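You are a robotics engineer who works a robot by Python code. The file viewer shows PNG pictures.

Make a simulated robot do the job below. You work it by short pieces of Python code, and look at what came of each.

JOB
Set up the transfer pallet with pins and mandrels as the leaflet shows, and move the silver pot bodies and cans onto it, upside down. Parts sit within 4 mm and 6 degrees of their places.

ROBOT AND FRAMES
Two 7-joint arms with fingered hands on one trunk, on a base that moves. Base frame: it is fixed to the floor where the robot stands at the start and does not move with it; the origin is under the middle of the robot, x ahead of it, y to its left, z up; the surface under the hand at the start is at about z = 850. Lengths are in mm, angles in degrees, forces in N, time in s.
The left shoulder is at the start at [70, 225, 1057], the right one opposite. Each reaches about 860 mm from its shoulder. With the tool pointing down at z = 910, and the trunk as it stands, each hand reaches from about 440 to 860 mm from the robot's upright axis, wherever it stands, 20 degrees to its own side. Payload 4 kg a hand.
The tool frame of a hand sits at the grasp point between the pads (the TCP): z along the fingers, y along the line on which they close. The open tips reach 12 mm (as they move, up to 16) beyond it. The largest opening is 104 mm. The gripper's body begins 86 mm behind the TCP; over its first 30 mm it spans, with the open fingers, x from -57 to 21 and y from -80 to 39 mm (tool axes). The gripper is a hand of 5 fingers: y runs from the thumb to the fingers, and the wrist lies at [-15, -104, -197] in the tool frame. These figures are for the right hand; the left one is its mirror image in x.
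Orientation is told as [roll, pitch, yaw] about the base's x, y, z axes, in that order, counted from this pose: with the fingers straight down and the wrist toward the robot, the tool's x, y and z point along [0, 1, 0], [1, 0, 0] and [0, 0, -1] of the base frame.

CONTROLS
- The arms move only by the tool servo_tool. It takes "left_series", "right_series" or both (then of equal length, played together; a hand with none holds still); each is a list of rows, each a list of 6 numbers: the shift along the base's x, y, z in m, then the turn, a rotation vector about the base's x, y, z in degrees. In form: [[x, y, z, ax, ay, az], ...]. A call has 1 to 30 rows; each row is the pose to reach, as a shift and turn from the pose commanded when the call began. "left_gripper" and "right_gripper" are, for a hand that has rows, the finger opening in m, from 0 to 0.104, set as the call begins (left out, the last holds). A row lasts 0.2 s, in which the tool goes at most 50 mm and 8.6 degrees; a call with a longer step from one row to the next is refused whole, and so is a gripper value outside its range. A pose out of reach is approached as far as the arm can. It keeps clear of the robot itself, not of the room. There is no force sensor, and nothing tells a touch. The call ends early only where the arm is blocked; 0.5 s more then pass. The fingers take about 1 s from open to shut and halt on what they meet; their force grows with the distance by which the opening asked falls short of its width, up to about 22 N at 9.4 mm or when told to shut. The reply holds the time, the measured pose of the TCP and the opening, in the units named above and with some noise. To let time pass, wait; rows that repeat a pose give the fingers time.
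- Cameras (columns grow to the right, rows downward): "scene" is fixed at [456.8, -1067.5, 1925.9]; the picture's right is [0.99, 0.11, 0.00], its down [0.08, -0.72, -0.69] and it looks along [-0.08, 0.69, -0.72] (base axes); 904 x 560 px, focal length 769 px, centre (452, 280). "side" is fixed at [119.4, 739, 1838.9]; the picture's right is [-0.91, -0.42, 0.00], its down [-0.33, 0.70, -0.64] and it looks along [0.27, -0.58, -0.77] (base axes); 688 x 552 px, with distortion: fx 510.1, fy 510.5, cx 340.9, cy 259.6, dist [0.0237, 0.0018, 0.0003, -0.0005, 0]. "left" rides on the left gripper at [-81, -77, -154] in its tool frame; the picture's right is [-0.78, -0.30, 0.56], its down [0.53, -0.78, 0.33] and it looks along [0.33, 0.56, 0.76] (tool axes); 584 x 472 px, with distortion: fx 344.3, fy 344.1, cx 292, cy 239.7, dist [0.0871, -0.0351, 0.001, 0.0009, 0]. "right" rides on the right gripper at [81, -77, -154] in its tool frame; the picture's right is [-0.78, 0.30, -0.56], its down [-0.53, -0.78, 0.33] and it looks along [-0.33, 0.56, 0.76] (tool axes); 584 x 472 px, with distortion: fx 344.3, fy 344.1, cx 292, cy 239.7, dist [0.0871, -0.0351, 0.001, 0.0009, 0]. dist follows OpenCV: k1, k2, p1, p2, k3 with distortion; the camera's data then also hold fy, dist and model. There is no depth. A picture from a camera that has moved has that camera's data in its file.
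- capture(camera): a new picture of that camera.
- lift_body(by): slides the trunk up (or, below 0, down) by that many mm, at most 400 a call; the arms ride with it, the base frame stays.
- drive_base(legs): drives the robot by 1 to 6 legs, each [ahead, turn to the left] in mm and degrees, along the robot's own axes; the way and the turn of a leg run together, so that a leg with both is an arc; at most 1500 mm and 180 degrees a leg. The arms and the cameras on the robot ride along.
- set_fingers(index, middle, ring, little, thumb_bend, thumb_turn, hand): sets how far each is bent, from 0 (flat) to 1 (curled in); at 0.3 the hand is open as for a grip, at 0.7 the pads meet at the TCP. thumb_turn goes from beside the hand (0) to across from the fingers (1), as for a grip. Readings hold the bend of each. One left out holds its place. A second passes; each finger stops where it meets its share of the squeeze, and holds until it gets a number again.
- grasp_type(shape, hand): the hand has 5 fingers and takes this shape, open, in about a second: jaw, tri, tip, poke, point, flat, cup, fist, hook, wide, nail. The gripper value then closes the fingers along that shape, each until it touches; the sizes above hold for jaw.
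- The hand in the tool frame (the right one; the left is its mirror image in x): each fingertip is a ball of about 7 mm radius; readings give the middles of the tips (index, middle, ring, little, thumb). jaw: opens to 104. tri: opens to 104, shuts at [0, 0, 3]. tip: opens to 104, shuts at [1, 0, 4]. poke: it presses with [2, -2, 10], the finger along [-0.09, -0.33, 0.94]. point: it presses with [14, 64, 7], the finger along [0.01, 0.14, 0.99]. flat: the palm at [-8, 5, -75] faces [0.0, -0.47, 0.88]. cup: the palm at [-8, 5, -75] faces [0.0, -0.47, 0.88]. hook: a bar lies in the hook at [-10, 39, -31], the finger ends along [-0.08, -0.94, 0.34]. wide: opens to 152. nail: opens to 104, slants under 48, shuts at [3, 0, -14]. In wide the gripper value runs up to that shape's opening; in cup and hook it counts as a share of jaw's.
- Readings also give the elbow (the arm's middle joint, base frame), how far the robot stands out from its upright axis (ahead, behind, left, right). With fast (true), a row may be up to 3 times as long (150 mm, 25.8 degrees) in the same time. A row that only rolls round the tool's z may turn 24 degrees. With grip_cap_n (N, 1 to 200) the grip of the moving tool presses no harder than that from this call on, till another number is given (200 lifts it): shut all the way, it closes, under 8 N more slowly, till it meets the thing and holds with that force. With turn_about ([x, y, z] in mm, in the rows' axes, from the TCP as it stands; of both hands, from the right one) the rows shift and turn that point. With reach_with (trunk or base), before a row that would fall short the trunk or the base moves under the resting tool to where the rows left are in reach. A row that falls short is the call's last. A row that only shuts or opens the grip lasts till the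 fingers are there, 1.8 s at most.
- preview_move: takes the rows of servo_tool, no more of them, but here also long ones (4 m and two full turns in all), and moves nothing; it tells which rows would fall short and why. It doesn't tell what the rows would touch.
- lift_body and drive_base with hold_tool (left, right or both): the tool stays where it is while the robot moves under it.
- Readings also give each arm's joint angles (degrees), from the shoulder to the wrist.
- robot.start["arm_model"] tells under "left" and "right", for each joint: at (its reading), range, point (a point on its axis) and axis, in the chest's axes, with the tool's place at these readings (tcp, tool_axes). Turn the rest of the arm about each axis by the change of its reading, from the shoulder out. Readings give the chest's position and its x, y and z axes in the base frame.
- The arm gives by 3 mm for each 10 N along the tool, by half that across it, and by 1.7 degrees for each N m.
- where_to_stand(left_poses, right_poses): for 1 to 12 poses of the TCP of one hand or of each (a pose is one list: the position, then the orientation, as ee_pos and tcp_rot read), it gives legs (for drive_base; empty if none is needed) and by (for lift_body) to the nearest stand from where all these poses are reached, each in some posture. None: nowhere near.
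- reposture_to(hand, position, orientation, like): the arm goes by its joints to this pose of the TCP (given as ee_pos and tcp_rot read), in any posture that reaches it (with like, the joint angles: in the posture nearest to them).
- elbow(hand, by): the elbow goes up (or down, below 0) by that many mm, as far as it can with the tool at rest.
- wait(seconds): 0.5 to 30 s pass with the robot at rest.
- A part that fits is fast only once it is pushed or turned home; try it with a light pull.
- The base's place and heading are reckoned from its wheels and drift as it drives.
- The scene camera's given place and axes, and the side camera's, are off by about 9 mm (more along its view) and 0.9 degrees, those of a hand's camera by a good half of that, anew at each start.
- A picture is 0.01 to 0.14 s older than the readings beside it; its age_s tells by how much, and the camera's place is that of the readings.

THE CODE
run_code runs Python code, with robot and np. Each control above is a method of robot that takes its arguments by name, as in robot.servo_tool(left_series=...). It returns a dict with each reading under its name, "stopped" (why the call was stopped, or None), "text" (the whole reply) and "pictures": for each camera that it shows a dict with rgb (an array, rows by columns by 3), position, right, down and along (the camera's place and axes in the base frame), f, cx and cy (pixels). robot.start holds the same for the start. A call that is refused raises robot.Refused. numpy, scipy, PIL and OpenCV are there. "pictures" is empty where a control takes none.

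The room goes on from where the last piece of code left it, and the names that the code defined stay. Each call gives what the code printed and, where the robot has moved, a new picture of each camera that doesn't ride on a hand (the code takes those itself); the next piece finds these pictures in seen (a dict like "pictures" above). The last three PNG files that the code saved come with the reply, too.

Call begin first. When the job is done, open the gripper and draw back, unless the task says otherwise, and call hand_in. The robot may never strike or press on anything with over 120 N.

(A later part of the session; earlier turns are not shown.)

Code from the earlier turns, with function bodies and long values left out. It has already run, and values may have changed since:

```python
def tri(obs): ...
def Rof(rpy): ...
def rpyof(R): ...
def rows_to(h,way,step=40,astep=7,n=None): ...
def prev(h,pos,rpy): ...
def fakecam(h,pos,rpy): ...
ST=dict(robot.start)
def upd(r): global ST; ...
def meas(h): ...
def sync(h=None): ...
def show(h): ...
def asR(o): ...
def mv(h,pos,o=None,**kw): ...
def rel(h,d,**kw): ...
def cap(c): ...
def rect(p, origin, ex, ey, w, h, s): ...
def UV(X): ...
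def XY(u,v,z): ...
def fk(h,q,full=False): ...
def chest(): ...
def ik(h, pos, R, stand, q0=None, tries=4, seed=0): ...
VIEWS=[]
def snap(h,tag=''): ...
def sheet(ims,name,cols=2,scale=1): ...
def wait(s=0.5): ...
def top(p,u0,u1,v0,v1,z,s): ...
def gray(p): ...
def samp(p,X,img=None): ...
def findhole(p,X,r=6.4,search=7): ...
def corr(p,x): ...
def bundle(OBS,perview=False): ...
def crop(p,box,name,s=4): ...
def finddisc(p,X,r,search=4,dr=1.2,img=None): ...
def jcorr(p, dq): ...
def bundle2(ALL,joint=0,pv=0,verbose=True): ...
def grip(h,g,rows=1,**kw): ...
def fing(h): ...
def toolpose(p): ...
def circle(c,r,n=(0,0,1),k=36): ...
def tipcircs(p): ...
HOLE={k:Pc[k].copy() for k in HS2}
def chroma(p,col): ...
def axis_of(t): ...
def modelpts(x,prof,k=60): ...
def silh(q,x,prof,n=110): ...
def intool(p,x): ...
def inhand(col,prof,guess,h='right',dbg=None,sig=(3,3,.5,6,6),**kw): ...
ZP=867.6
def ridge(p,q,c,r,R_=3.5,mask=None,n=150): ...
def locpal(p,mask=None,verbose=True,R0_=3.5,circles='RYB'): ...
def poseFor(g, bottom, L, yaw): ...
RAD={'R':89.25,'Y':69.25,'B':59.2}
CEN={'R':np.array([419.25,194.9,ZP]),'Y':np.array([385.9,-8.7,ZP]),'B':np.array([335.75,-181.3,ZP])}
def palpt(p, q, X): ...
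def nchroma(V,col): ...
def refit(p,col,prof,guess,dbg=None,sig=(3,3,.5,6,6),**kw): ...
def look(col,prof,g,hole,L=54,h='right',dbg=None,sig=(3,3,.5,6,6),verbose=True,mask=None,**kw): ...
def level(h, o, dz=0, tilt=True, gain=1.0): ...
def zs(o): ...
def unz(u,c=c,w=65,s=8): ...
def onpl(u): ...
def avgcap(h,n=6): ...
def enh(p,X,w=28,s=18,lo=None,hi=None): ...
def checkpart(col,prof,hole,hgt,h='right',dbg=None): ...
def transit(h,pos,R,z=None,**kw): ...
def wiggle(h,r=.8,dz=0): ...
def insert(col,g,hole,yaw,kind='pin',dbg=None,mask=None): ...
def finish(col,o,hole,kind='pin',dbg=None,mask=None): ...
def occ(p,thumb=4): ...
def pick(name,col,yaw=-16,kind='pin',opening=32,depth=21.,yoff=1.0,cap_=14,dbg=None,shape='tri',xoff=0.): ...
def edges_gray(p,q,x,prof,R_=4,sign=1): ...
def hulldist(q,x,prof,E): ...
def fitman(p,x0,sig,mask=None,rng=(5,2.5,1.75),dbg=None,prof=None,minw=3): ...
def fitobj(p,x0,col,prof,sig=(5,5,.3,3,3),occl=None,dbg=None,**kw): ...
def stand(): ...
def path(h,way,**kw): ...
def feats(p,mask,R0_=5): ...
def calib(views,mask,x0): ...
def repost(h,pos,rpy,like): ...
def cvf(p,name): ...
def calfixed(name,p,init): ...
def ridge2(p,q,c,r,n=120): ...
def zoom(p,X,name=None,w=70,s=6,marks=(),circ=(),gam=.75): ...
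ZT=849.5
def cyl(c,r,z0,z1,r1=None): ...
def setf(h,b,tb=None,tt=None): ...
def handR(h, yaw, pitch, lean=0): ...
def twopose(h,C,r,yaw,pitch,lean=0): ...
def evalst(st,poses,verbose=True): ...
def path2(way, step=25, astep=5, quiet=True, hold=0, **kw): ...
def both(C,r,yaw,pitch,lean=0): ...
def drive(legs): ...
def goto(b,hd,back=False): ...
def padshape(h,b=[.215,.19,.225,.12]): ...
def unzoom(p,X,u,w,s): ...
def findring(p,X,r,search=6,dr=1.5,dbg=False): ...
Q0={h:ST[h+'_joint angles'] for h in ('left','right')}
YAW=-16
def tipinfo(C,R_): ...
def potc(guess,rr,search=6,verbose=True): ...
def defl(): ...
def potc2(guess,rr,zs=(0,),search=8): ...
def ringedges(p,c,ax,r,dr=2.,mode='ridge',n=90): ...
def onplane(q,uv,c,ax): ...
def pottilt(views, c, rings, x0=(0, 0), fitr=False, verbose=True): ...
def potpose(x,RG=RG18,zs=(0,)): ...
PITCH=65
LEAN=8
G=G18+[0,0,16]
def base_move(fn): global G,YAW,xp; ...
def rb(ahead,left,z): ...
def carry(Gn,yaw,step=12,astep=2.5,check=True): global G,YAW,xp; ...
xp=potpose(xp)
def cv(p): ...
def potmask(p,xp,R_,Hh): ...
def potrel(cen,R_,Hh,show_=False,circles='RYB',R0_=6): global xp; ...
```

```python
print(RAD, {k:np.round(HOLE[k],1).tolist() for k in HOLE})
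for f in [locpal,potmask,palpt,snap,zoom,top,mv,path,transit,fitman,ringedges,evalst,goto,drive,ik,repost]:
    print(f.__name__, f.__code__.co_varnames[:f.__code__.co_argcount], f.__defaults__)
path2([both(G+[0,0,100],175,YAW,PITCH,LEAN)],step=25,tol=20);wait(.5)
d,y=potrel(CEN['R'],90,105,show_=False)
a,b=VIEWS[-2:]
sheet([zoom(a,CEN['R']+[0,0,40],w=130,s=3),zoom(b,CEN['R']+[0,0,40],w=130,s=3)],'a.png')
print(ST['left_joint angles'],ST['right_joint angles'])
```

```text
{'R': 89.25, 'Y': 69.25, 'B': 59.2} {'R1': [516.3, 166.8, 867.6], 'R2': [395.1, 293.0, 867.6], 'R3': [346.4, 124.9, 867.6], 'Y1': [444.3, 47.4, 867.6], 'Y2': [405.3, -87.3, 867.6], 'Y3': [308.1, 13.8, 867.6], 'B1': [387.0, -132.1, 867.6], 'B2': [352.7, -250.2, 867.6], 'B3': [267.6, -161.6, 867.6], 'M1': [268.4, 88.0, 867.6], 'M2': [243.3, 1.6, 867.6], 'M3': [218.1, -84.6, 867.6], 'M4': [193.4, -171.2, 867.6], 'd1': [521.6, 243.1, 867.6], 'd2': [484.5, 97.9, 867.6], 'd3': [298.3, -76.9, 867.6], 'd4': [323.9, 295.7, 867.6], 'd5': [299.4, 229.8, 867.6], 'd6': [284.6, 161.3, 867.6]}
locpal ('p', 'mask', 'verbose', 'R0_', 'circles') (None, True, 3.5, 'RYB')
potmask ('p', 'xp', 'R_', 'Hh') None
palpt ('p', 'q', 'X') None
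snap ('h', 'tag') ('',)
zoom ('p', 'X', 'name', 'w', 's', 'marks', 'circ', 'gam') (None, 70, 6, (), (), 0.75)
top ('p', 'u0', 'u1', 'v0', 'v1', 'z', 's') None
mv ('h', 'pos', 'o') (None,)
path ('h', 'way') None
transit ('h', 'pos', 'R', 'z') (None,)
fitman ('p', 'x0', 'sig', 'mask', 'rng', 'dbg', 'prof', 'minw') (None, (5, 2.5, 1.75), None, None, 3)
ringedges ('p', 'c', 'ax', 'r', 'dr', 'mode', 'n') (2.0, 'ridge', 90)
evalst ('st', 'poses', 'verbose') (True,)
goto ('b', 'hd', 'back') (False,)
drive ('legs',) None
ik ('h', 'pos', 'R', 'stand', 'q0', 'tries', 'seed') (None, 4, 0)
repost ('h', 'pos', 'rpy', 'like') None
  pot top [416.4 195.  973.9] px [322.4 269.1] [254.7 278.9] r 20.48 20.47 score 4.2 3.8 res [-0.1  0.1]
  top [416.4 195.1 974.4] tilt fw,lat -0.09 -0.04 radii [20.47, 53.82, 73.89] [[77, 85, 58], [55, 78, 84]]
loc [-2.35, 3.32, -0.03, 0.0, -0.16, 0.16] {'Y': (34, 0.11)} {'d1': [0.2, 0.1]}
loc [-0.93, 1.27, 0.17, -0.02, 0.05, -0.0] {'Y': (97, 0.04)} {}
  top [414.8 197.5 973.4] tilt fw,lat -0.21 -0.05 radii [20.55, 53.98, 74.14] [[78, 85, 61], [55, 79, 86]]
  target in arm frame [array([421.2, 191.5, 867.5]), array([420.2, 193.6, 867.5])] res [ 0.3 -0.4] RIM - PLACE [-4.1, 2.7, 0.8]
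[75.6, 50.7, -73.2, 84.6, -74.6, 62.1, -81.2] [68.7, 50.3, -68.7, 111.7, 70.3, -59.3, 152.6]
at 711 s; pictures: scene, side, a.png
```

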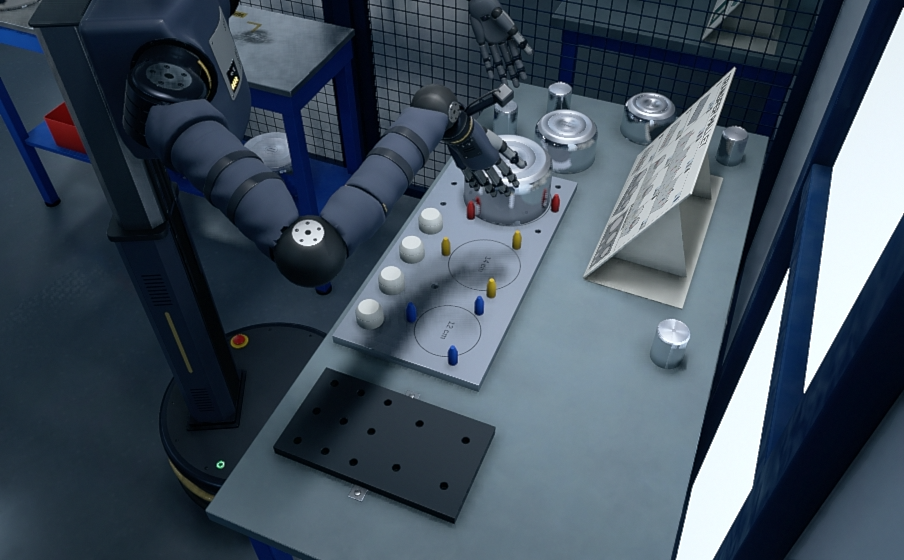

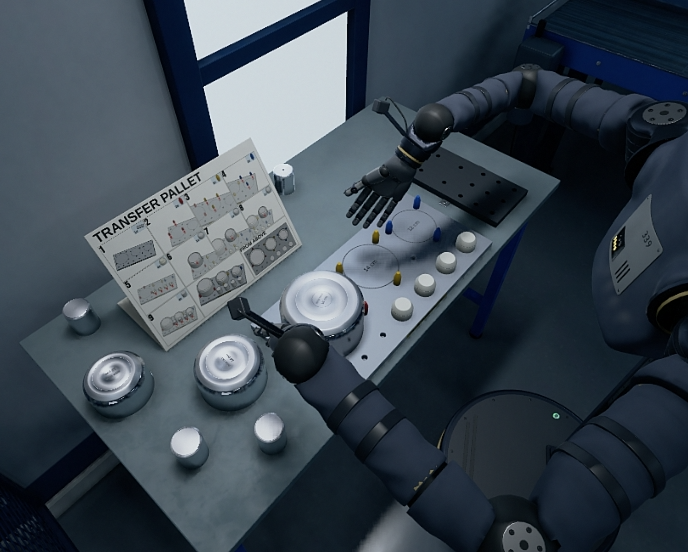

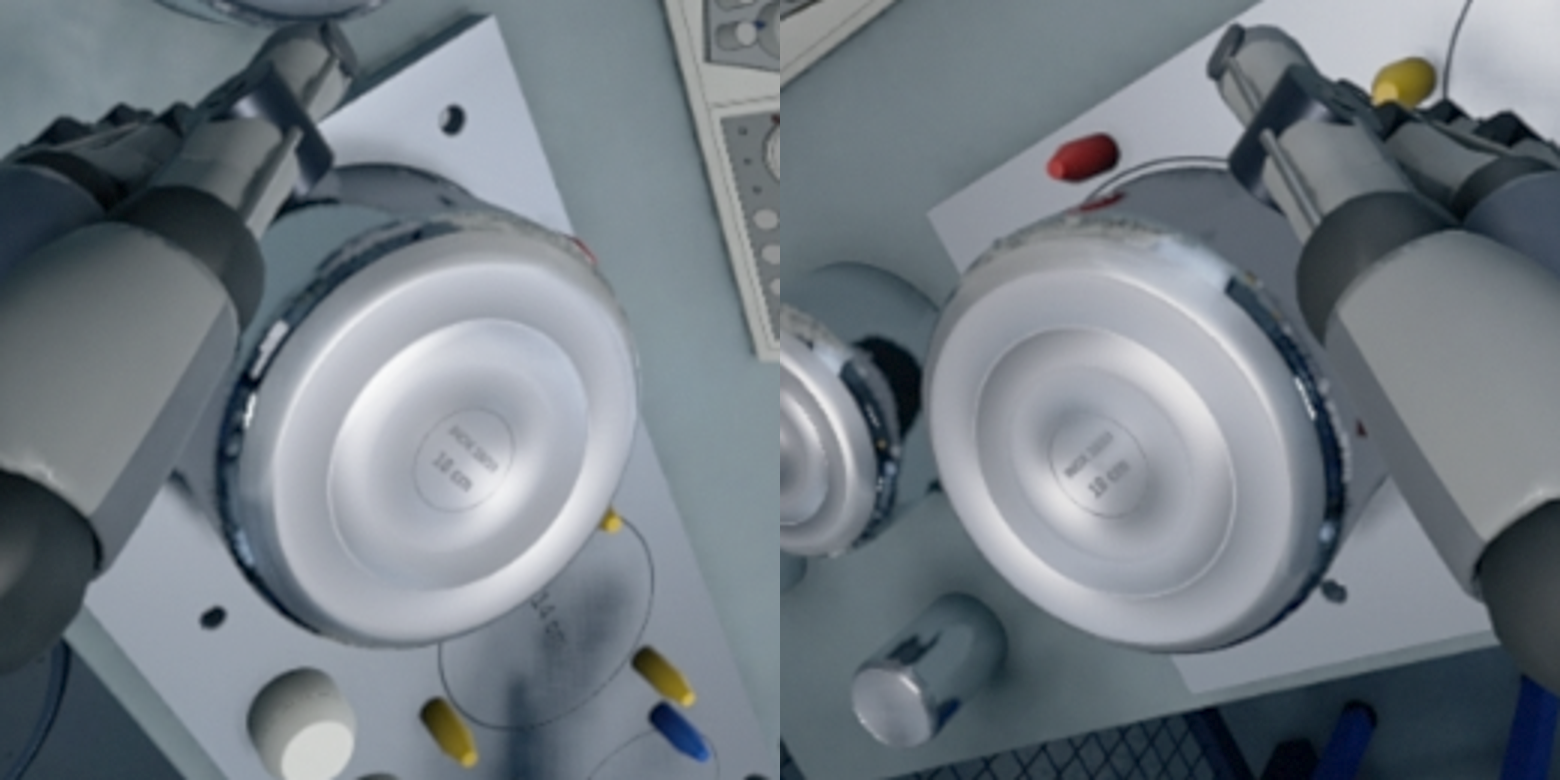

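```python
print(ST['left_fingertips'],ST['right_fingertips'])
am=robot.start['arm_model']
for h in am:
    try: print(h,[j['range'] for j in am[h]['joints']])
    except Exception as e: print(am[h].keys())
tips=np.array(ST['left_fingertips'])
dpush=np.array([.83,-.55,0]);C=np.array([416.2,195.3,ZP])
for yaw,pitch,lean in [(20,65,8),(35,65,8),(35,75,12),(50,70,12),(20,80,12)]:
    R=handR('left',yaw,pitch,lean)
    for k in (0,1):
        P=C-dpush*(97)+[0,0,60]-R@tips[k]
        T=P+tips@R.T
        print(yaw,pitch,lean,k,'gap',np.round(np.linalg.norm((T-C)[:,:2],axis=1)-97,1),'h',np.round(T[:,2]-ZP), 'pinR2',np.round(np.linalg.norm((T-HOLE['R2'])[:,:2],axis=1)))
    print('   ',ik('left',P,R,stand(),q0=ST['left_joint angles']))
```

```text
[[-11.6, 93.1, -19.7], [11.1, 105.9, -20.1], [33.3, 98.2, -24.2], [55.0, 75.1, -37.1], [-39.7, 56.4, -47.5]] [[10.5, 94.5, -20.9], [-10.1, 106.5, -19.5], [-33.3, 97.6, -23.6], [-55.1, 76.9, -37.4], [39.9, 56.8, -47.5]]
dict_keys(['at', 'range', 'point', 'axis', 'slides', 'tcp', 'tool_axes'])
dict_keys(['at', 'range', 'point', 'axis', 'slides', 'tcp', 'tool_axes'])
20 65 8 0 gap [-0.4 13.1 30.9 57.8  7.3] h [ 60.  40.  38.  53. 112.] pinR2 [ 74.  88. 111. 141.  65.]
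20 65 8 1 gap [-12.9  -0.4  16.2  42.4  -3.7] h [ 80.  60.  58.  73. 132.] pinR2 [ 61.  74.  97. 126.  50.]
    (np.float64(0.0), 30, array([  56.1,   46.2,  -73.5,  113.9, -127.9,   52.5,  -19.6]))
35 65 8 0 gap [-0.4 10.4 24.5 48.3 10.3] h [ 60.  40.  38.  53. 112.] pinR2 [ 74.  90. 113. 144.  68.]
35 65 8 1 gap [-9.6 -0.4 11.6 34.   2.6] h [ 80.  60.  58.  73. 132.] pinR2 [ 59.  74.  98. 129.  52.]
    (np.float64(0.0), 22, array([  60.7,   42.2,  -80.4,  115.7, -142.3,   59.5,    6.5]))
35 75 12 0 gap [-0.4 11.3 26.2 49.4 11.2] h [ 60.  42.  45.  64. 109.] pinR2 [ 74.  93. 117. 144.  60.]
35 75 12 1 gap [-9.4 -0.4 12.  33.6  5.6] h [ 78.  60.  62.  82. 126.] pinR2 [ 56.  74.  98. 125.  41.]
    (np.float64(0.0), 33, array([  60.9,   45.4,  -76.6,  110.9, -124.7,   52.2,   -3. ]))
50 70 12 0 gap [-0.4  6.7 17.1 37.8 15.6] h [ 60.  41.  41.  58. 110.] pinR2 [ 74.  92. 115. 145.  69.]
50 70 12 1 gap [-4.7 -0.4  6.8 24.9 13.2] h [ 79.  60.  60.  77. 129.] pinR2 [ 56.  74.  98. 128.  52.]
    (np.float64(0.0), 18, array([  64.8,   40.9,  -84.8,  115.1, -145.8,   61.5,   25.9]))
20 80 12 0 gap [-0.4 15.6 34.  58.2  4.4] h [ 60.  44.  49.  70. 107.] pinR2 [ 74.  93. 116. 141.  51.]
20 80 12 1 gap [-14.4  -0.4  16.3  39.7  -5. ] h [ 76.  60.  65.  86. 123.] pinR2 [ 57.  74.  96. 121.  32.]
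    (np.float64(0.0), 42, array([ 63.9,  45.7, -76.4, 101.9, -98.2,  51.4, -33.5]))
at 711 s; pictures: none, as the robot has not moved
```

```python
def track(h,X,rr,search=5):
    p=snap(h);d=findring(p,X,rr,search=search,dr=.5);return d['X'],d['score']
TL=np.array([-11.4,93.8,-20.3])
Rp=handR('left',35,65,8)
def ptip(gap,hh): return C-dpush/np.linalg.norm(dpush)*(97+gap)+[0,0,hh]-Rp@TL
X0,s=track('right',np.array([416.4,195,974.]),20.4);print(X0,s)
mv('left',ptip(25,170),Rp);mv('left',ptip(14,68),Rp);mv('left',ptip(7,68),Rp);wait(.5)
X1,s=track('right',X0,20.4);print(X1-X0,s)
p=snap('left');P,Rt=toolpose(p);T=P+np.array(ST['left_fingertips'])@Rt.T;print(np.linalg.norm((T-C)[:,:2],axis=1)-97,T[:,2]-ZP)
sheet([zoom(p,C+[0,0,60],w=200,s=2),zoom(cap('side'),C+[0,0,60],w=80,s=5)],'a.png')
```

```text
[416.2 194.9 974. ] 3.878855104328617
left t 712.9 pos [ 307.9  196.3 1109.6] rot [-53.9  58.4  75.6] gap 0.0 err [0.7 1.1 3.2] elbow [  21.9  549.  1238.2] chest [-186.6   47.  1293.6]
left t 714.1 pos [ 318.4  188.3 1008.3] rot [-54.   58.5  75.4] gap 0.0 err [ 2.  -0.8  3.9] elbow [  24.6  536.8 1187.7] chest [-188.8   48.2 1288.3]
left t 714.7 pos [ 323.1  185.4 1007. ] rot [-53.8  58.4  75.7] gap 0.0 err [0.9 0.1 2.6] elbow [  28.   533.  1184.5] chest [-188.4   47.9 1288.3]
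[ 0.1 -0.1  0. ] 4.351181466155897
[ 6.3 16.9 30.4 53.6 17.1] [ 71.1  50.6  49.   63.3 122.4]
at 715 s; pictures: scene, side, a.png
```

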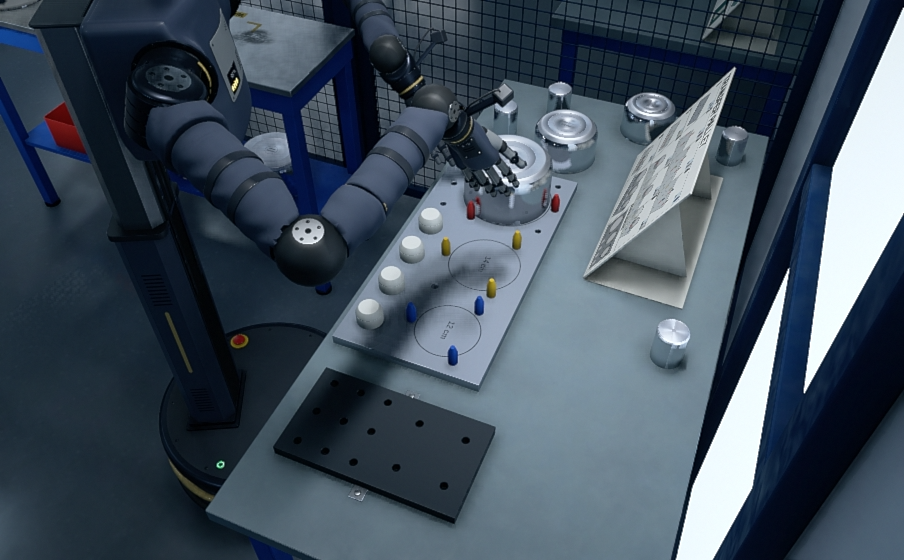

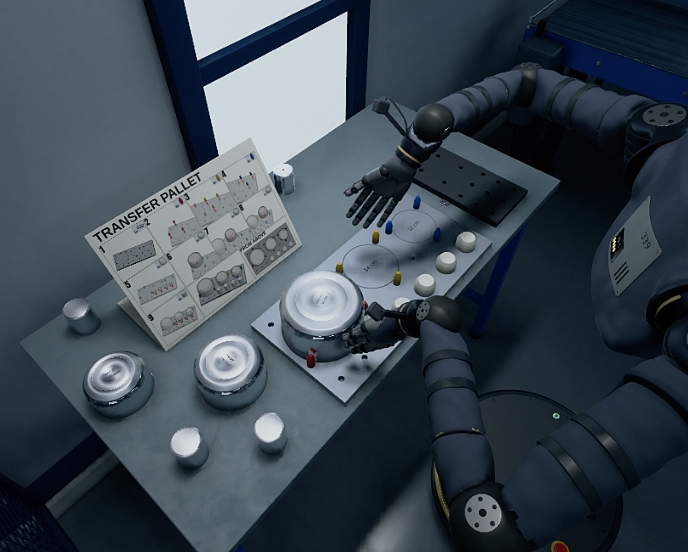

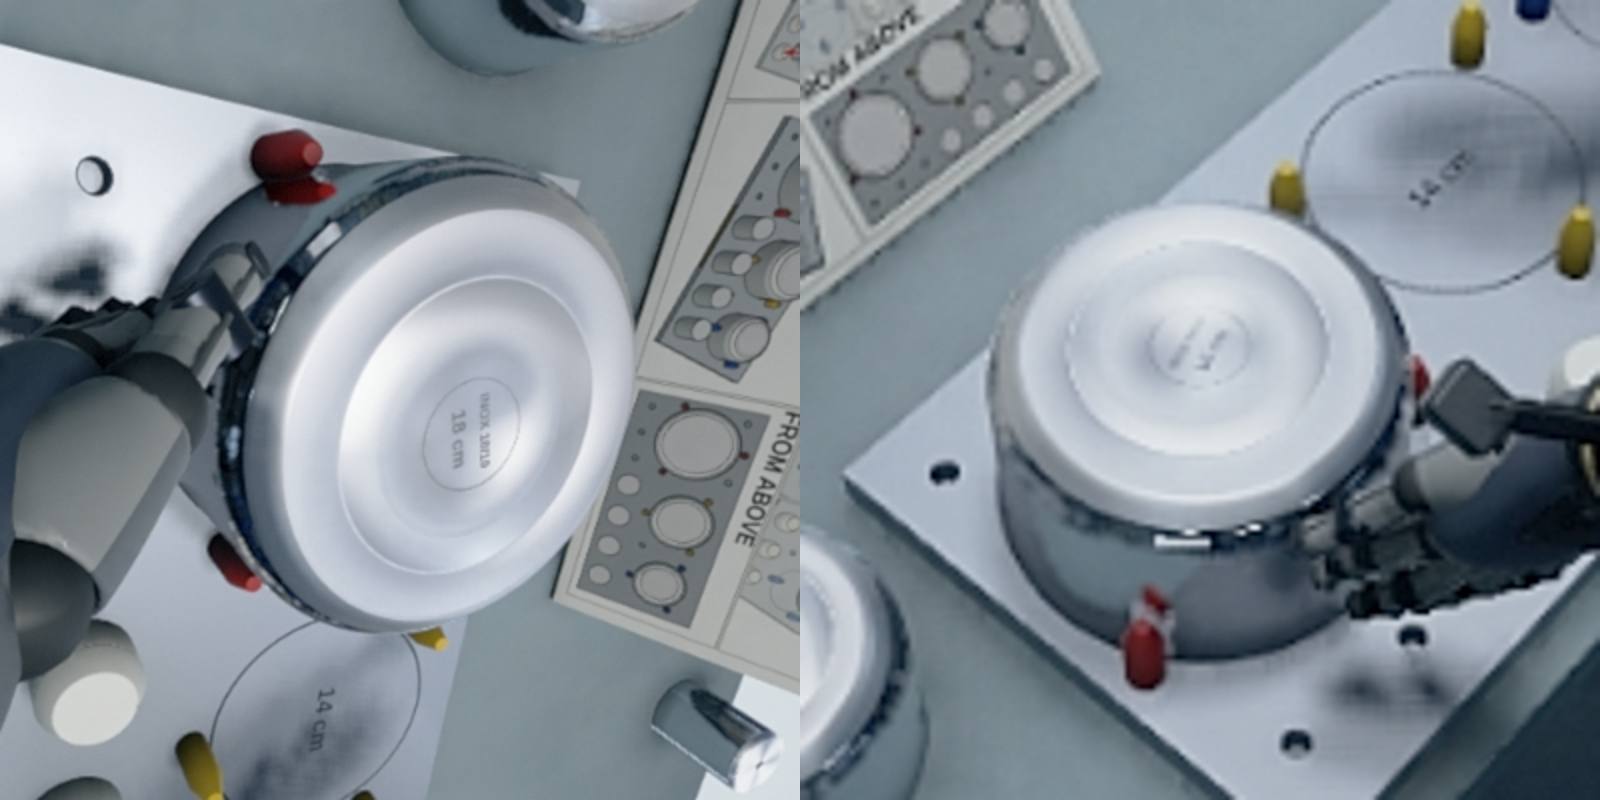

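```python
g=7;Xc=X0.copy();du=dpush/np.linalg.norm(dpush)
import io,contextlib
for i in range(14):
    g-=3 if i<2 else 1.2
    with contextlib.redirect_stdout(io.StringIO()): mv('left',ptip(g,68),Rp);wait(.5)
    Xc,s=track('right',Xc,20.4);m=(Xc-X0)@du
    print(round(g,1),Xc-X0,round(s,1),ST['left_bend'][:2])
    if m>3.7: break
mv('left',ptip(g+14,68),Rp);wait(.5)
Xc,s=track('right',Xc,20.4);print(Xc-X0)
p=snap('left');b=VIEWS[-2]
sheet([zoom(p,C+[0,0,40],w=170,s=2.3),zoom(b,C+[0,0,40],w=110,s=3.6),zoom(cap('side'),C+[0,0,40],w=66,s=6),zoom(cap('scene'),C+[0,0,40],w=66,s=6)],'a.png')
```

```text
4 [ 0.1 -0.1  0. ] 4.3 [0.02, 0.0]
1 [-0.1 -0.1  0. ] 4.1 [0.0, 0.0]
-0.2 [ 0.1 -0.1  0. ] 4.6 [0.0, 0.0]
-1.4 [ 0.1 -0.1  0. ] 4.6 [0.01, 0.0]
-2.6 [ 0.1 -0.1  0. ] 4.2 [0.01, 0.0]
-3.8 [ 0.1 -0.   0. ] 4.6 [0.0, 0.0]
-5.0 [ 0.9 -0.5  0. ] 4.4 [0.0, 0.0]
-6.2 [ 2.5 -2.4  0. ] 4.3 [0.01, 0.0]
-7.4 [ 2.6 -2.5  0. ] 4.3 [0.0, 0.0]
-8.6 [ 2.6 -2.4  0. ] 4.2 [0.0, 0.0]
-9.8 [ 2.7 -2.6  0. ] 4.5 [0.0, 0.0]
-11.0 [ 4.  -4.2  0. ] 4.3 [0.0, 0.0]
left t 729.0 pos [ 326.9  183.1 1007.6] rot [-53.9  58.5  75.6] gap 0.0 err [1.3 0.1 3.2] elbow [  28.   531.5 1184. ] chest [-187.4   47.  1290. ]
[ 4.1 -4.5  0. ]
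at 730 s; pictures: scene, side, a.png
```

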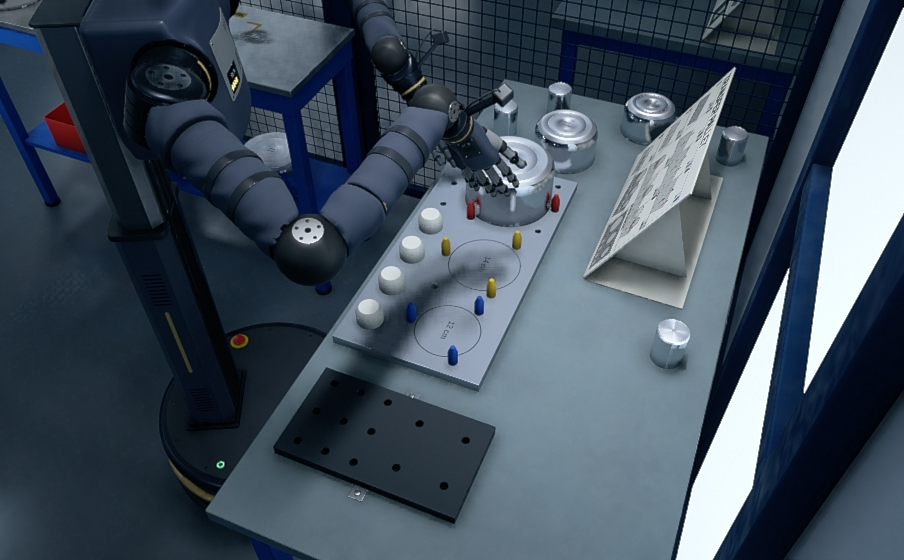

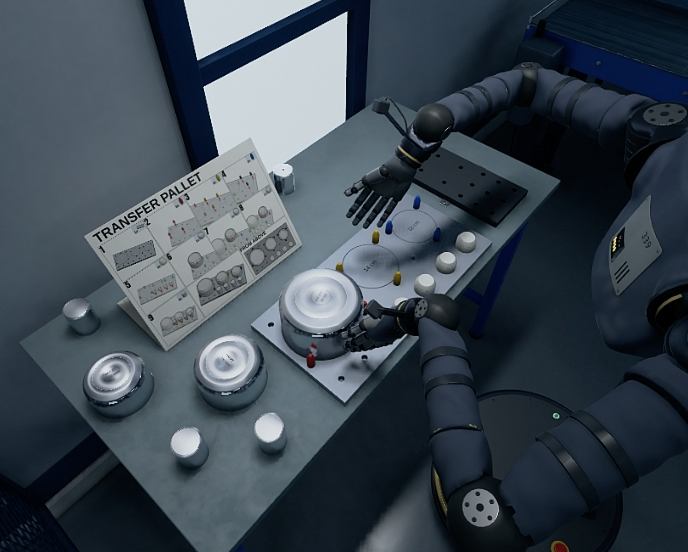

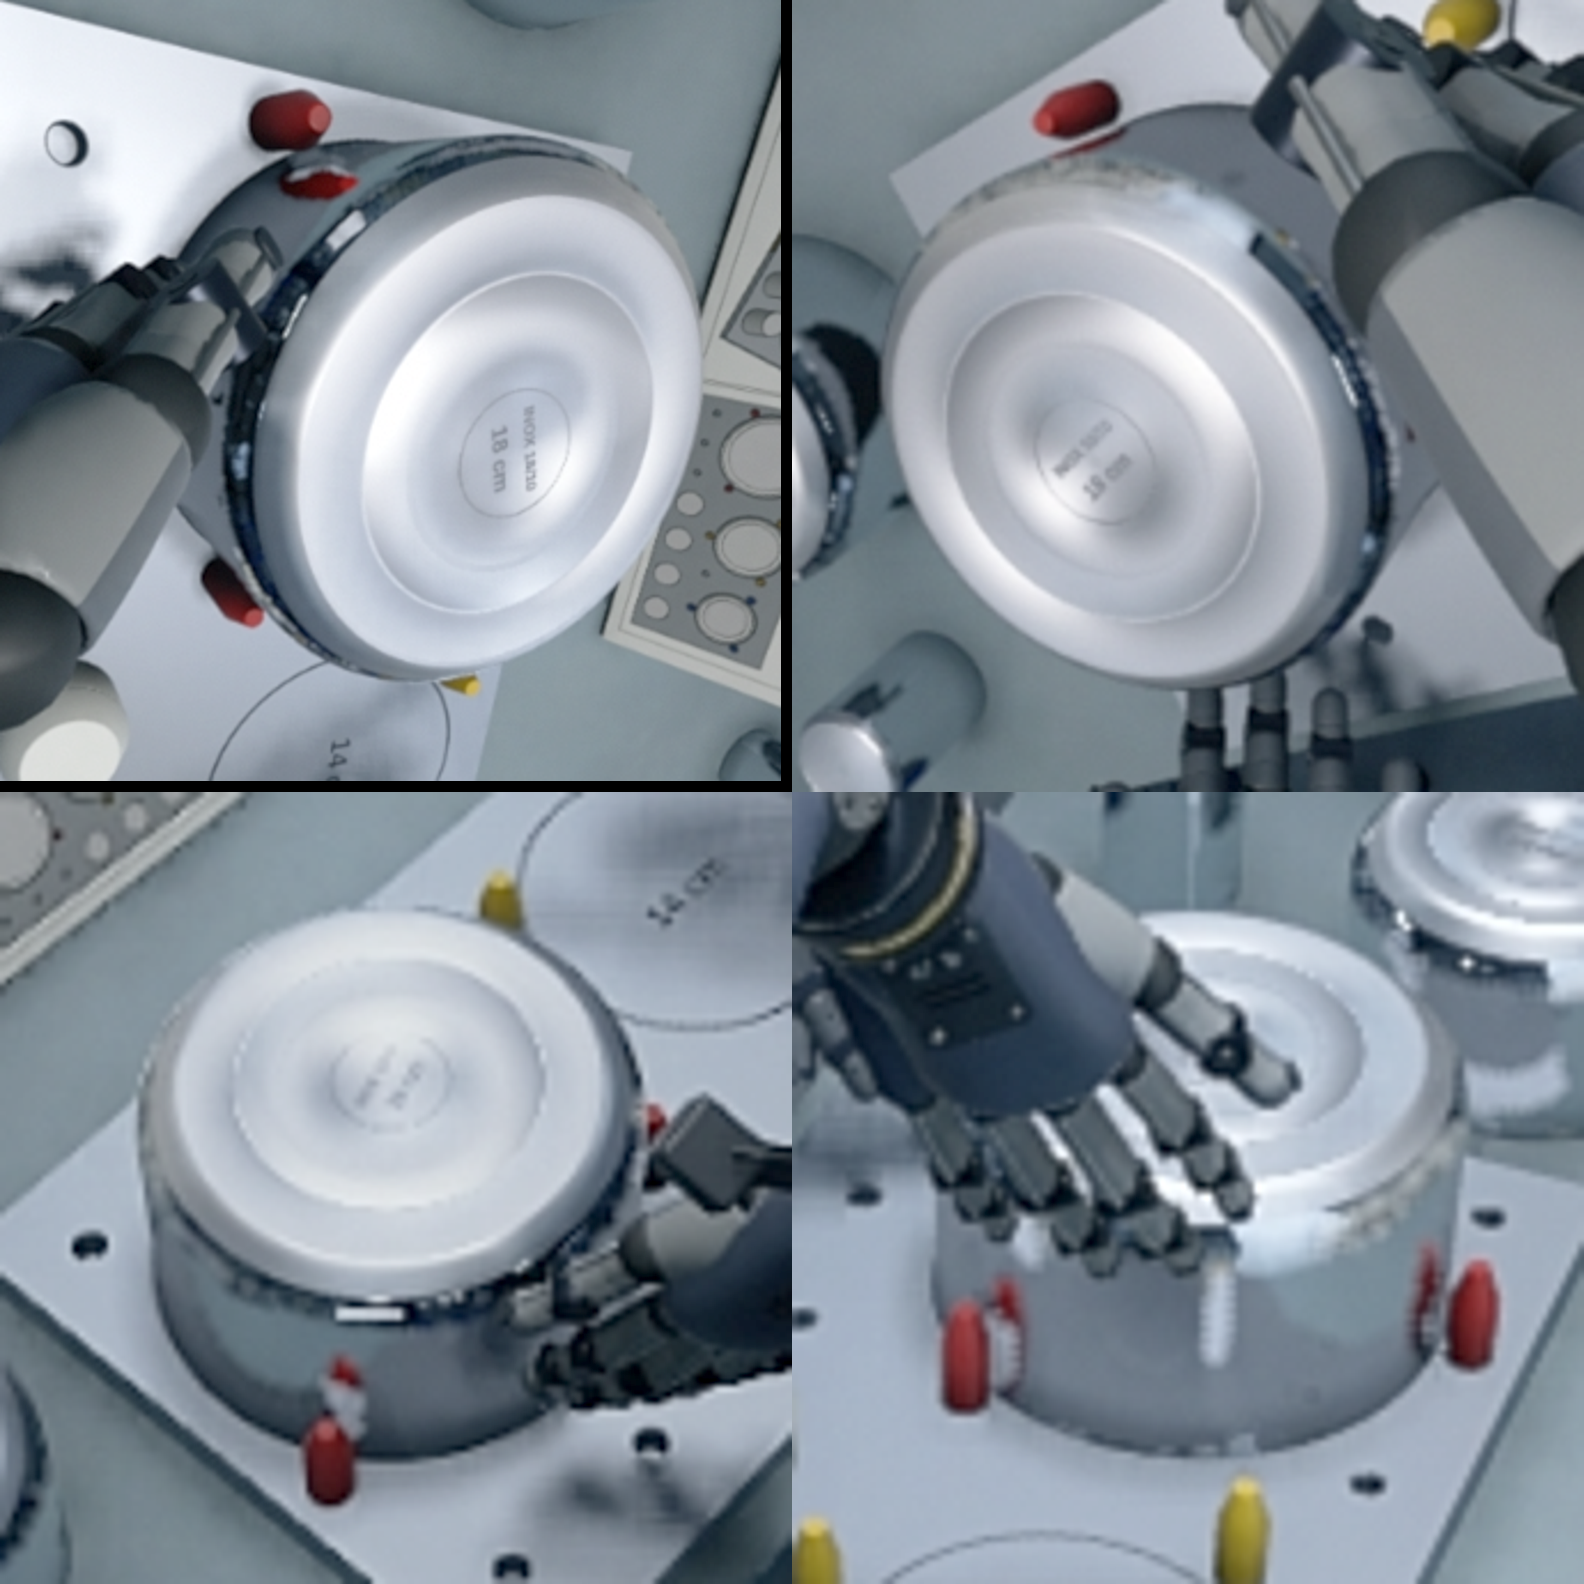

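```python
mv('left',ptip(25,170),Rp)
path2([both(G+[0,0,100],175,YAW,PITCH,LEAN)],step=25,tol=20);wait(.5)
xp[:3]=Xc
d,y=potrel(CEN['R'],90,105,show_=False)
a,b=VIEWS[-2:]
P14=np.array([529.7,380.4,930.]);P12=np.array([723.1,495.3,922.])
sheet([zoom(a,CEN['R']+[0,0,40],w=130,s=3),zoom(b,CEN['R']+[0,0,40],w=130,s=3),zoom(a,P14,w=130,s=3),zoom(b,P14,w=130,s=3)],'a.png')
```

```text
left t 730.6 pos [ 308.1  195.2 1109.5] rot [-53.7  58.4  75.9] gap 0.0 err [0.9 0.  3.1] elbow [  25.4  552.5 1237.2] chest [-187.9   47.  1289.5]
  pot top [419.4 191.2 973.2] px [326.5 267.8] [254.5 273.8] r 20.47 20.55 score 4.3 4.5 res [ 0.5 -0.6]
  top [419.2 191.2 973.8] tilt fw,lat -0.04 -0.18 radii [20.47, 53.9, 74.05] [[80, 85, 55], [63, 84, 87]]
loc [1.12, 2.9, 0.03, 0.01, -0.12, 0.05] {'Y': (32, 0.07)} {'d1': [1.4, 0.1]}
loc [-0.89, 1.33, 0.19, -0.02, 0.05, -0.0] {'Y': (96, 0.04)} {}
  top [419.4 193.4 973.1] tilt fw,lat -0.01 -0.22 radii [20.52, 54.04, 74.23] [[80, 86, 55], [63, 83, 87]]
  target in arm frame [array([418. , 192. , 867.5]), array([420.1, 193.6, 867.5])] res [-0.  0.] RIM - PLACE [0.1, -1.1, 0.5]
at 733 s; pictures: scene, side, a.png
```

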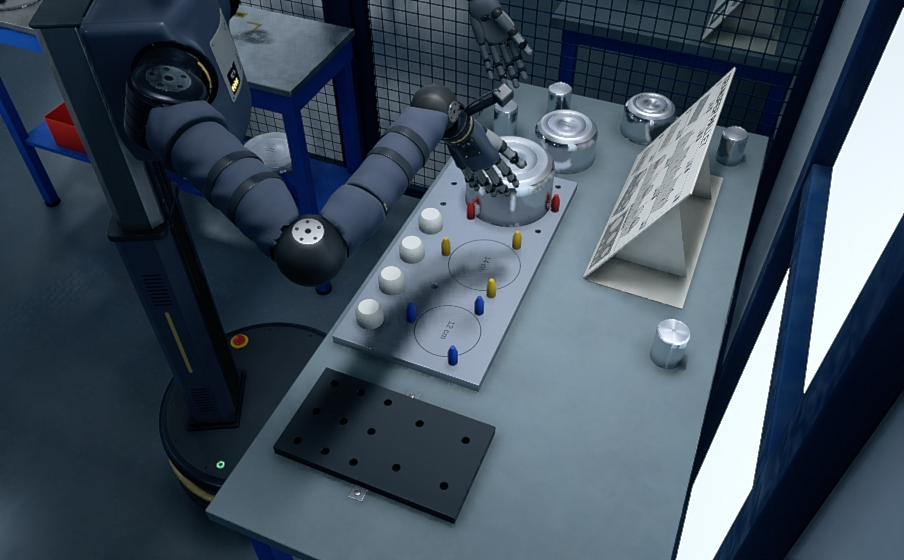

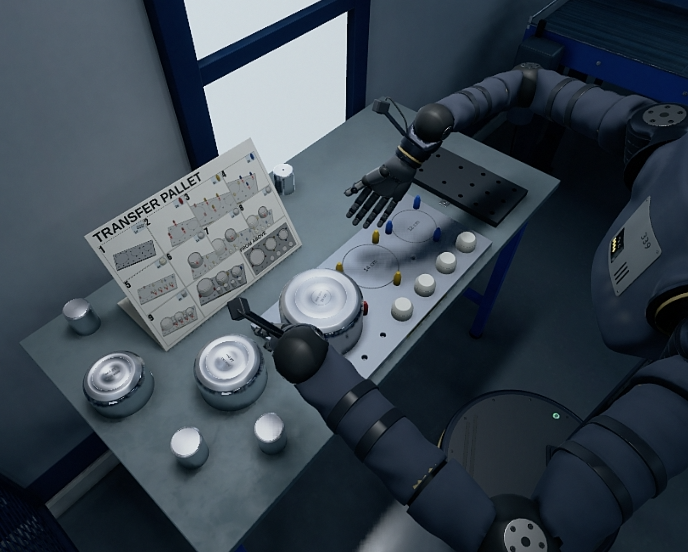

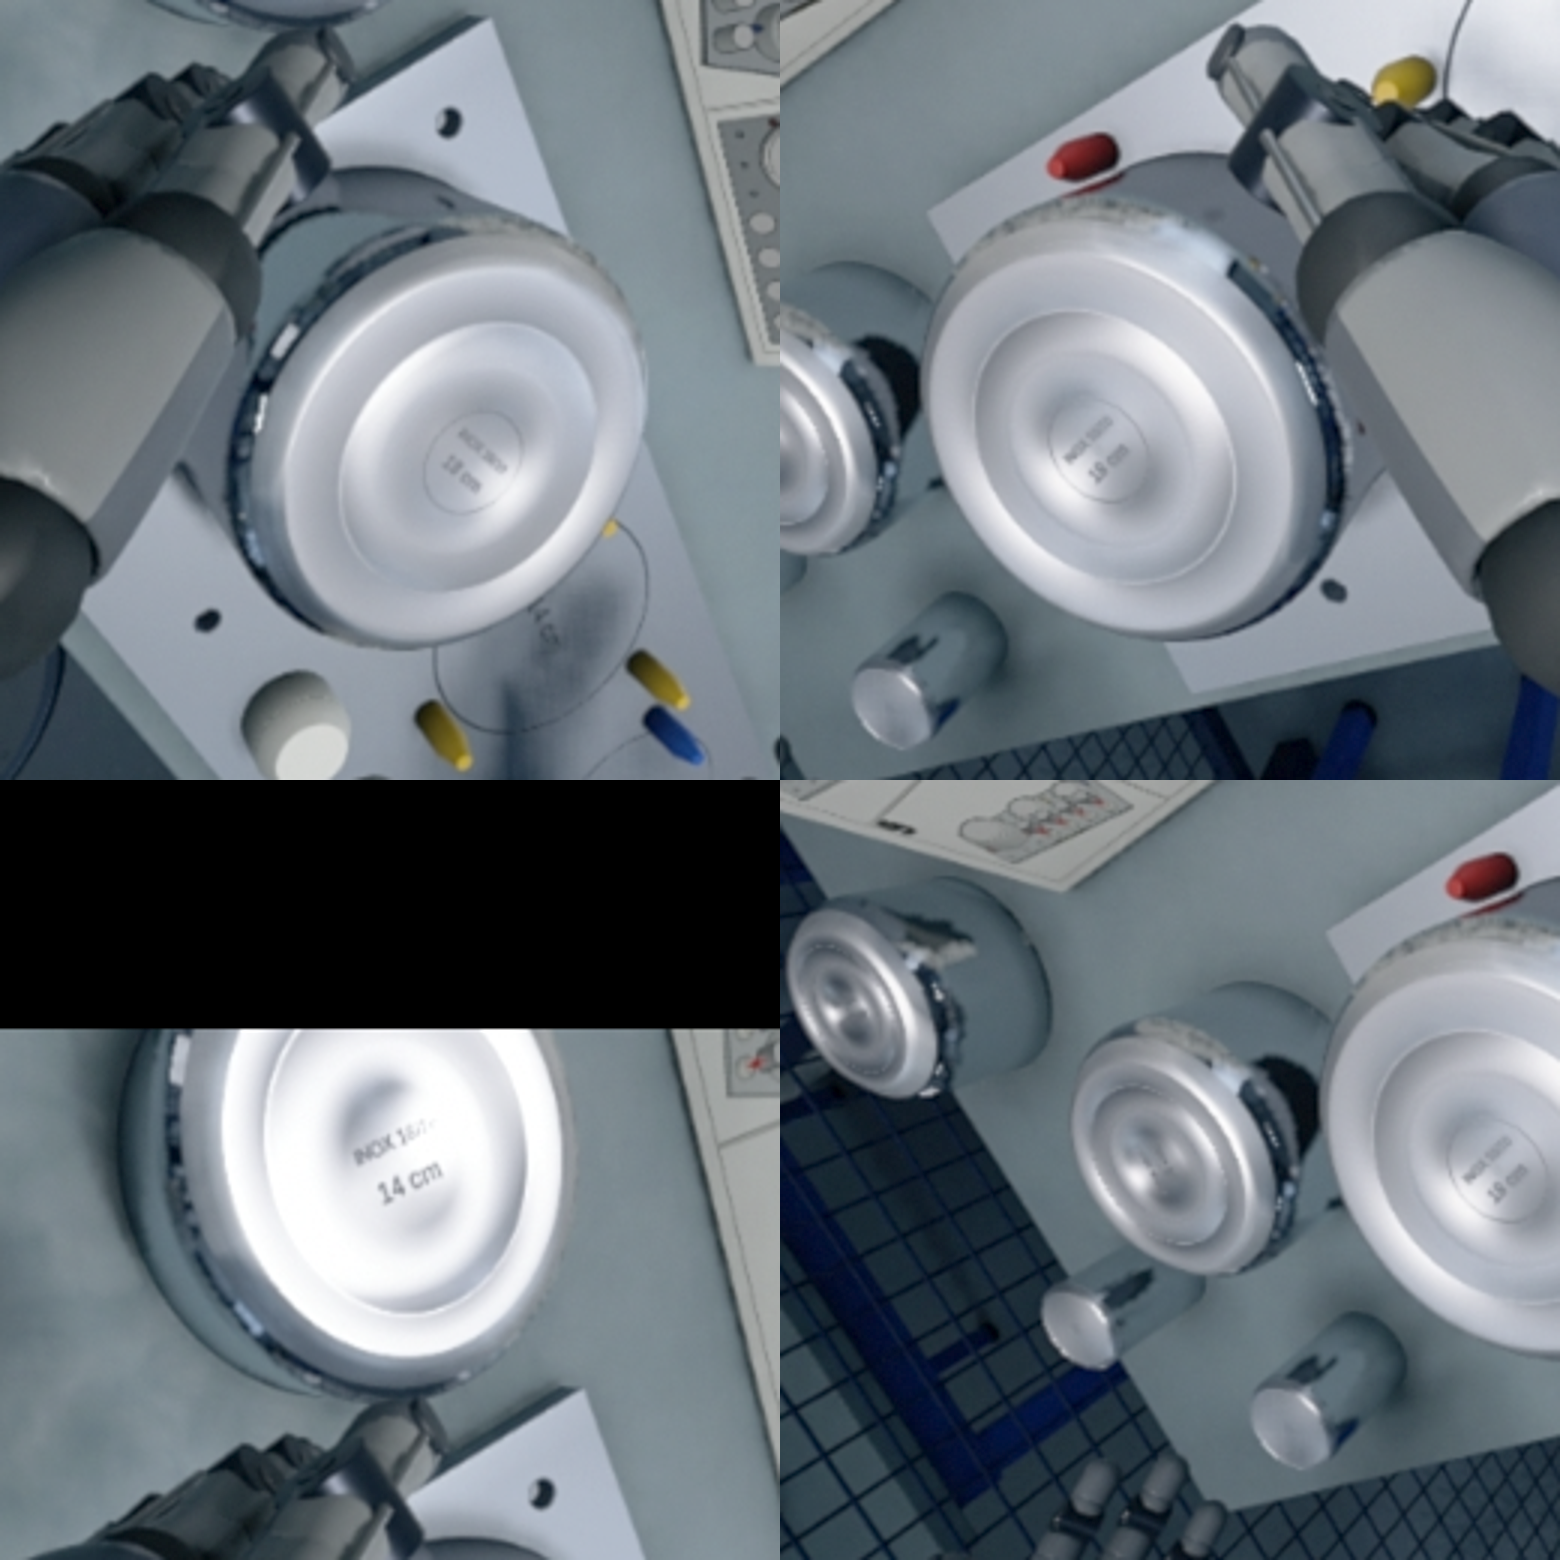

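```python
print(am['left']['range'],am['right']['range'],am['left']['slides'],stand(),Q0)
Q0={h:np.array(ST[h+'_joint angles']) for h in ('left','right')} if isinstance(Q0,dict) else Q0
g14=np.array([529.7,380.4,897.])
for st in [(-35,80,28,1290),(-35,80,28,1240),(-20,60,30,1270)]:
    print(st);evalst(st,[(g14,90,40,65),(g14,55,40,70),(g14+[0,0,160],55,40,70),(g14+[0,0,160],90,35,70)])
gY=CEN['Y']+[0,0,48]
for st in [(-212,-14,0,1290),(-212,-14,-3,1270)]:
    print(st);evalst(st,[(gY+[30,0,150],55,10,70),(gY+[0,0,140],55,-3,70),(gY,55,-3,70),(gY,85,-3,70)])
```

```text
[[-66.0, 170.0], [-23.0, 147.0], [-147.0, 147.0], [2.0, 144.0], [-164.0, 164.0], [-115.0, 115.0], [-172.0, 172.0]] [[-66.0, 170.0], [-23.0, 147.0], [-147.0, 147.0], [2.0, 144.0], [-164.0, 164.0], [-115.0, 115.0], [-172.0, 172.0]] [False, False, False, False, False, False, False] (-188.3, 44.5, 10.6, 1289.3) {'left': [87.3, 36.2, -78.1, 80.5, -94.3, 61.4, -53.2], 'right': [81.2, 35.5, -68.3, 80.9, 80.1, -66.9, 126.0]}
(-35, 80, 28, 1290)
    left [406. 510. 897.] 0.0 36 [  69.   33.  -88.   95. -128.   52.  -13.]
    left [406. 510. 897.] 0.0 45 [  72.   26.  -90.   87. -119.   52.  -15.]
    left [ 406.  510. 1057.] 0.0 51 [  91.   28.  -89.   93. -102.   63.  -15.]
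    left [ 406.  510. 1057.] 0.0 49 [ 89.  35. -86.  95. -98.  63. -26.]
    right [406. 510. 897.] 0.0 52 [ 54.  29. -60.  81.  69. -61. 112.]
    right [406. 510. 897.] 0.0 47 [ 58.  24. -63.  76.  71. -65. 116.]
    right [ 406.  510. 1057.] 0.0 42 [ 79.  28. -70.  82.  86. -73. 125.]
    right [ 406.  510. 1057.] 0.0 43 [ 81.  33. -74.  86.  87. -69. 129.]
(-35, 80, 28, 1240)
    left [406. 510. 897.] 0.0 41 [  75.   34.  -88.   99. -123.   56.  -12.]
    left [406. 510. 897.] 0.0 50 [  78.   28.  -90.   91. -114.   56.  -14.]
    left [ 406.  510. 1057.] 0.0 50 [ 97.  28. -89.  92. -96.  65. -16.]
    left [ 406.  510. 1057.] 0.0 49 [ 96.  34. -86.  93. -92.  66. -27.]
    right [406. 510. 897.] 0.0 51 [ 60.  31. -62.  85.  73. -64. 116.]
    right [406. 510. 897.] 0.0 49 [ 65.  26. -67.  80.  76. -66. 120.]
    right [ 406.  510. 1057.] 0.0 42 [ 88.  28. -75.  81.  93. -73. 126.]
    right [ 406.  510. 1057.] 0.0 42 [ 89.  33. -77.  84.  93. -71. 130.]
(-20, 60, 30, 1270)
    left [406. 510. 897.] 0.0 39 [  70.   35.  -87.   97. -125.   53.  -16.]
    left [406. 510. 897.] 0.0 48 [  74.   28.  -89.   89. -116.   53.  -18.]
    left [ 406.  510. 1057.] 0.0 51 [ 93.  29. -88.  93. -98.  64. -18.]
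    left [ 406.  510. 1057.] 0.0 50 [ 92.  35. -86.  94. -94.  64. -29.]
    right [406. 510. 897.] 0.0 53 [ 56.  30. -61.  85.  68. -62. 118.]
    right [406. 510. 897.] 0.0 47 [ 59.  24. -63.  80.  69. -67. 121.]
    right [ 406.  510. 1057.] 0.0 41 [ 81.  28. -70.  84.  86. -74. 129.]
    right [ 406.  510. 1057.] 0.0 39 [ 84.  33. -75.  88.  88. -70. 133.]
(-212, -14, 0, 1290)
    left [ 403.  105. 1066.] 0.0 48 [  92.   30.  -88.   96. -100.   63.  -17.]
    left [ 374.   97. 1056.] 0.0 46 [ 89.  34. -85.  98. -95.  63. -33.]
    left [374.  97. 916.] 0.0 50 [  71.   33.  -85.   94. -109.   54.  -35.]
    left [374.  97. 916.] 0.0 49 [  70.   37.  -84.   95. -107.   54.  -39.]
    right [ 403.  105. 1066.] 0.0 41 [ 83.  29. -75.  86.  88. -69. 131.]
    right [ 374.   97. 1056.] 0.0 19 [ 71.  28. -62. 100.  68. -80. 153.]
    right [374.  97. 916.] 0.0 31 [ 45.  22. -51.  96.  48. -77. 141.]
    right [374.  97. 916.] 0.0 35 [ 40.  23. -43.  98.  47. -80. 135.]
(-212, -14, -3, 1270)
    left [ 403.  105. 1066.] 0.0 46 [ 94.  35. -88.  98. -99.  65. -15.]
    left [ 374.   97. 1056.] 0.0 43 [ 91.  39. -85. 101. -93.  64. -31.]
    left [374.  97. 916.] 0.0 46 [  72.   38.  -84.   98. -109.   55.  -33.]
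    left [374.  97. 916.] 0.0 45 [  71.   42.  -82.   99. -107.   55.  -37.]
    right [ 403.  105. 1066.] 0.0 43 [ 87.  24. -77.  83.  91. -70. 129.]
    right [ 374.   97. 1056.] 0.0 19 [ 77.  25. -67.  97.  73. -78. 153.]
    right [374.  97. 916.] 0.0 30 [ 51.  20. -55.  94.  51. -77. 142.]
    right [374.  97. 916.] 0.0 35 [ 47.  22. -48.  96.  51. -80. 137.]
at 733 s; pictures: none, as the robot has not moved
```

```python
path2([both(G+[0,0,115],120,10,70,8)],step=25,tol=20);G=G+[0,0,115];YAW=10;PITCH=70
s0=stand();tgt=np.array([-35,80.]);dv=tgt-np.array(s0[:2]);hd=np.degrees(np.arctan2(dv[1],dv[0]))
legs=[[0,float(hd-s0[2])],[float(np.linalg.norm(dv)),0],[0,float(28-hd)]];print(legs)
base_move(lambda:robot.drive_base(legs=legs))
G=np.array([529.7,380.4,1030.]);YAW=40
path2([both(G,100,YAW,PITCH,8)],step=25,tol=20);wait(.5)
a,b=snap('left'),snap('right')
sheet([zoom(a,P14,w=130,s=3,circ=[circle(P14,41.7,k=30),circle(P14*[1,1,0]+[0,0,ZT],70,k=40)]),zoom(b,P14,w=130,s=3,circ=[circle(P14,41.7,k=30),circle(P14*[1,1,0]+[0,0,ZT],70,k=40)])],'a.png')
print(ST['left_joint angles'],ST['right_joint angles'])
```

```text
[[0, 2.4382831868255526], [157.35672848658237, 0], [0, 14.961716813174448]]
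stopped None (-35.3, 82.0, 28.1, 1289.6) G [ 496.5  405.8 1045. ] yaw 27.5
[85.1, 40.5, -86.3, 100.0, -100.4, 53.7, -22.8] [73.8, 34.8, -66.2, 78.3, 95.9, -69.7, 109.2]
at 741 s; pictures: scene, side, a.png
```

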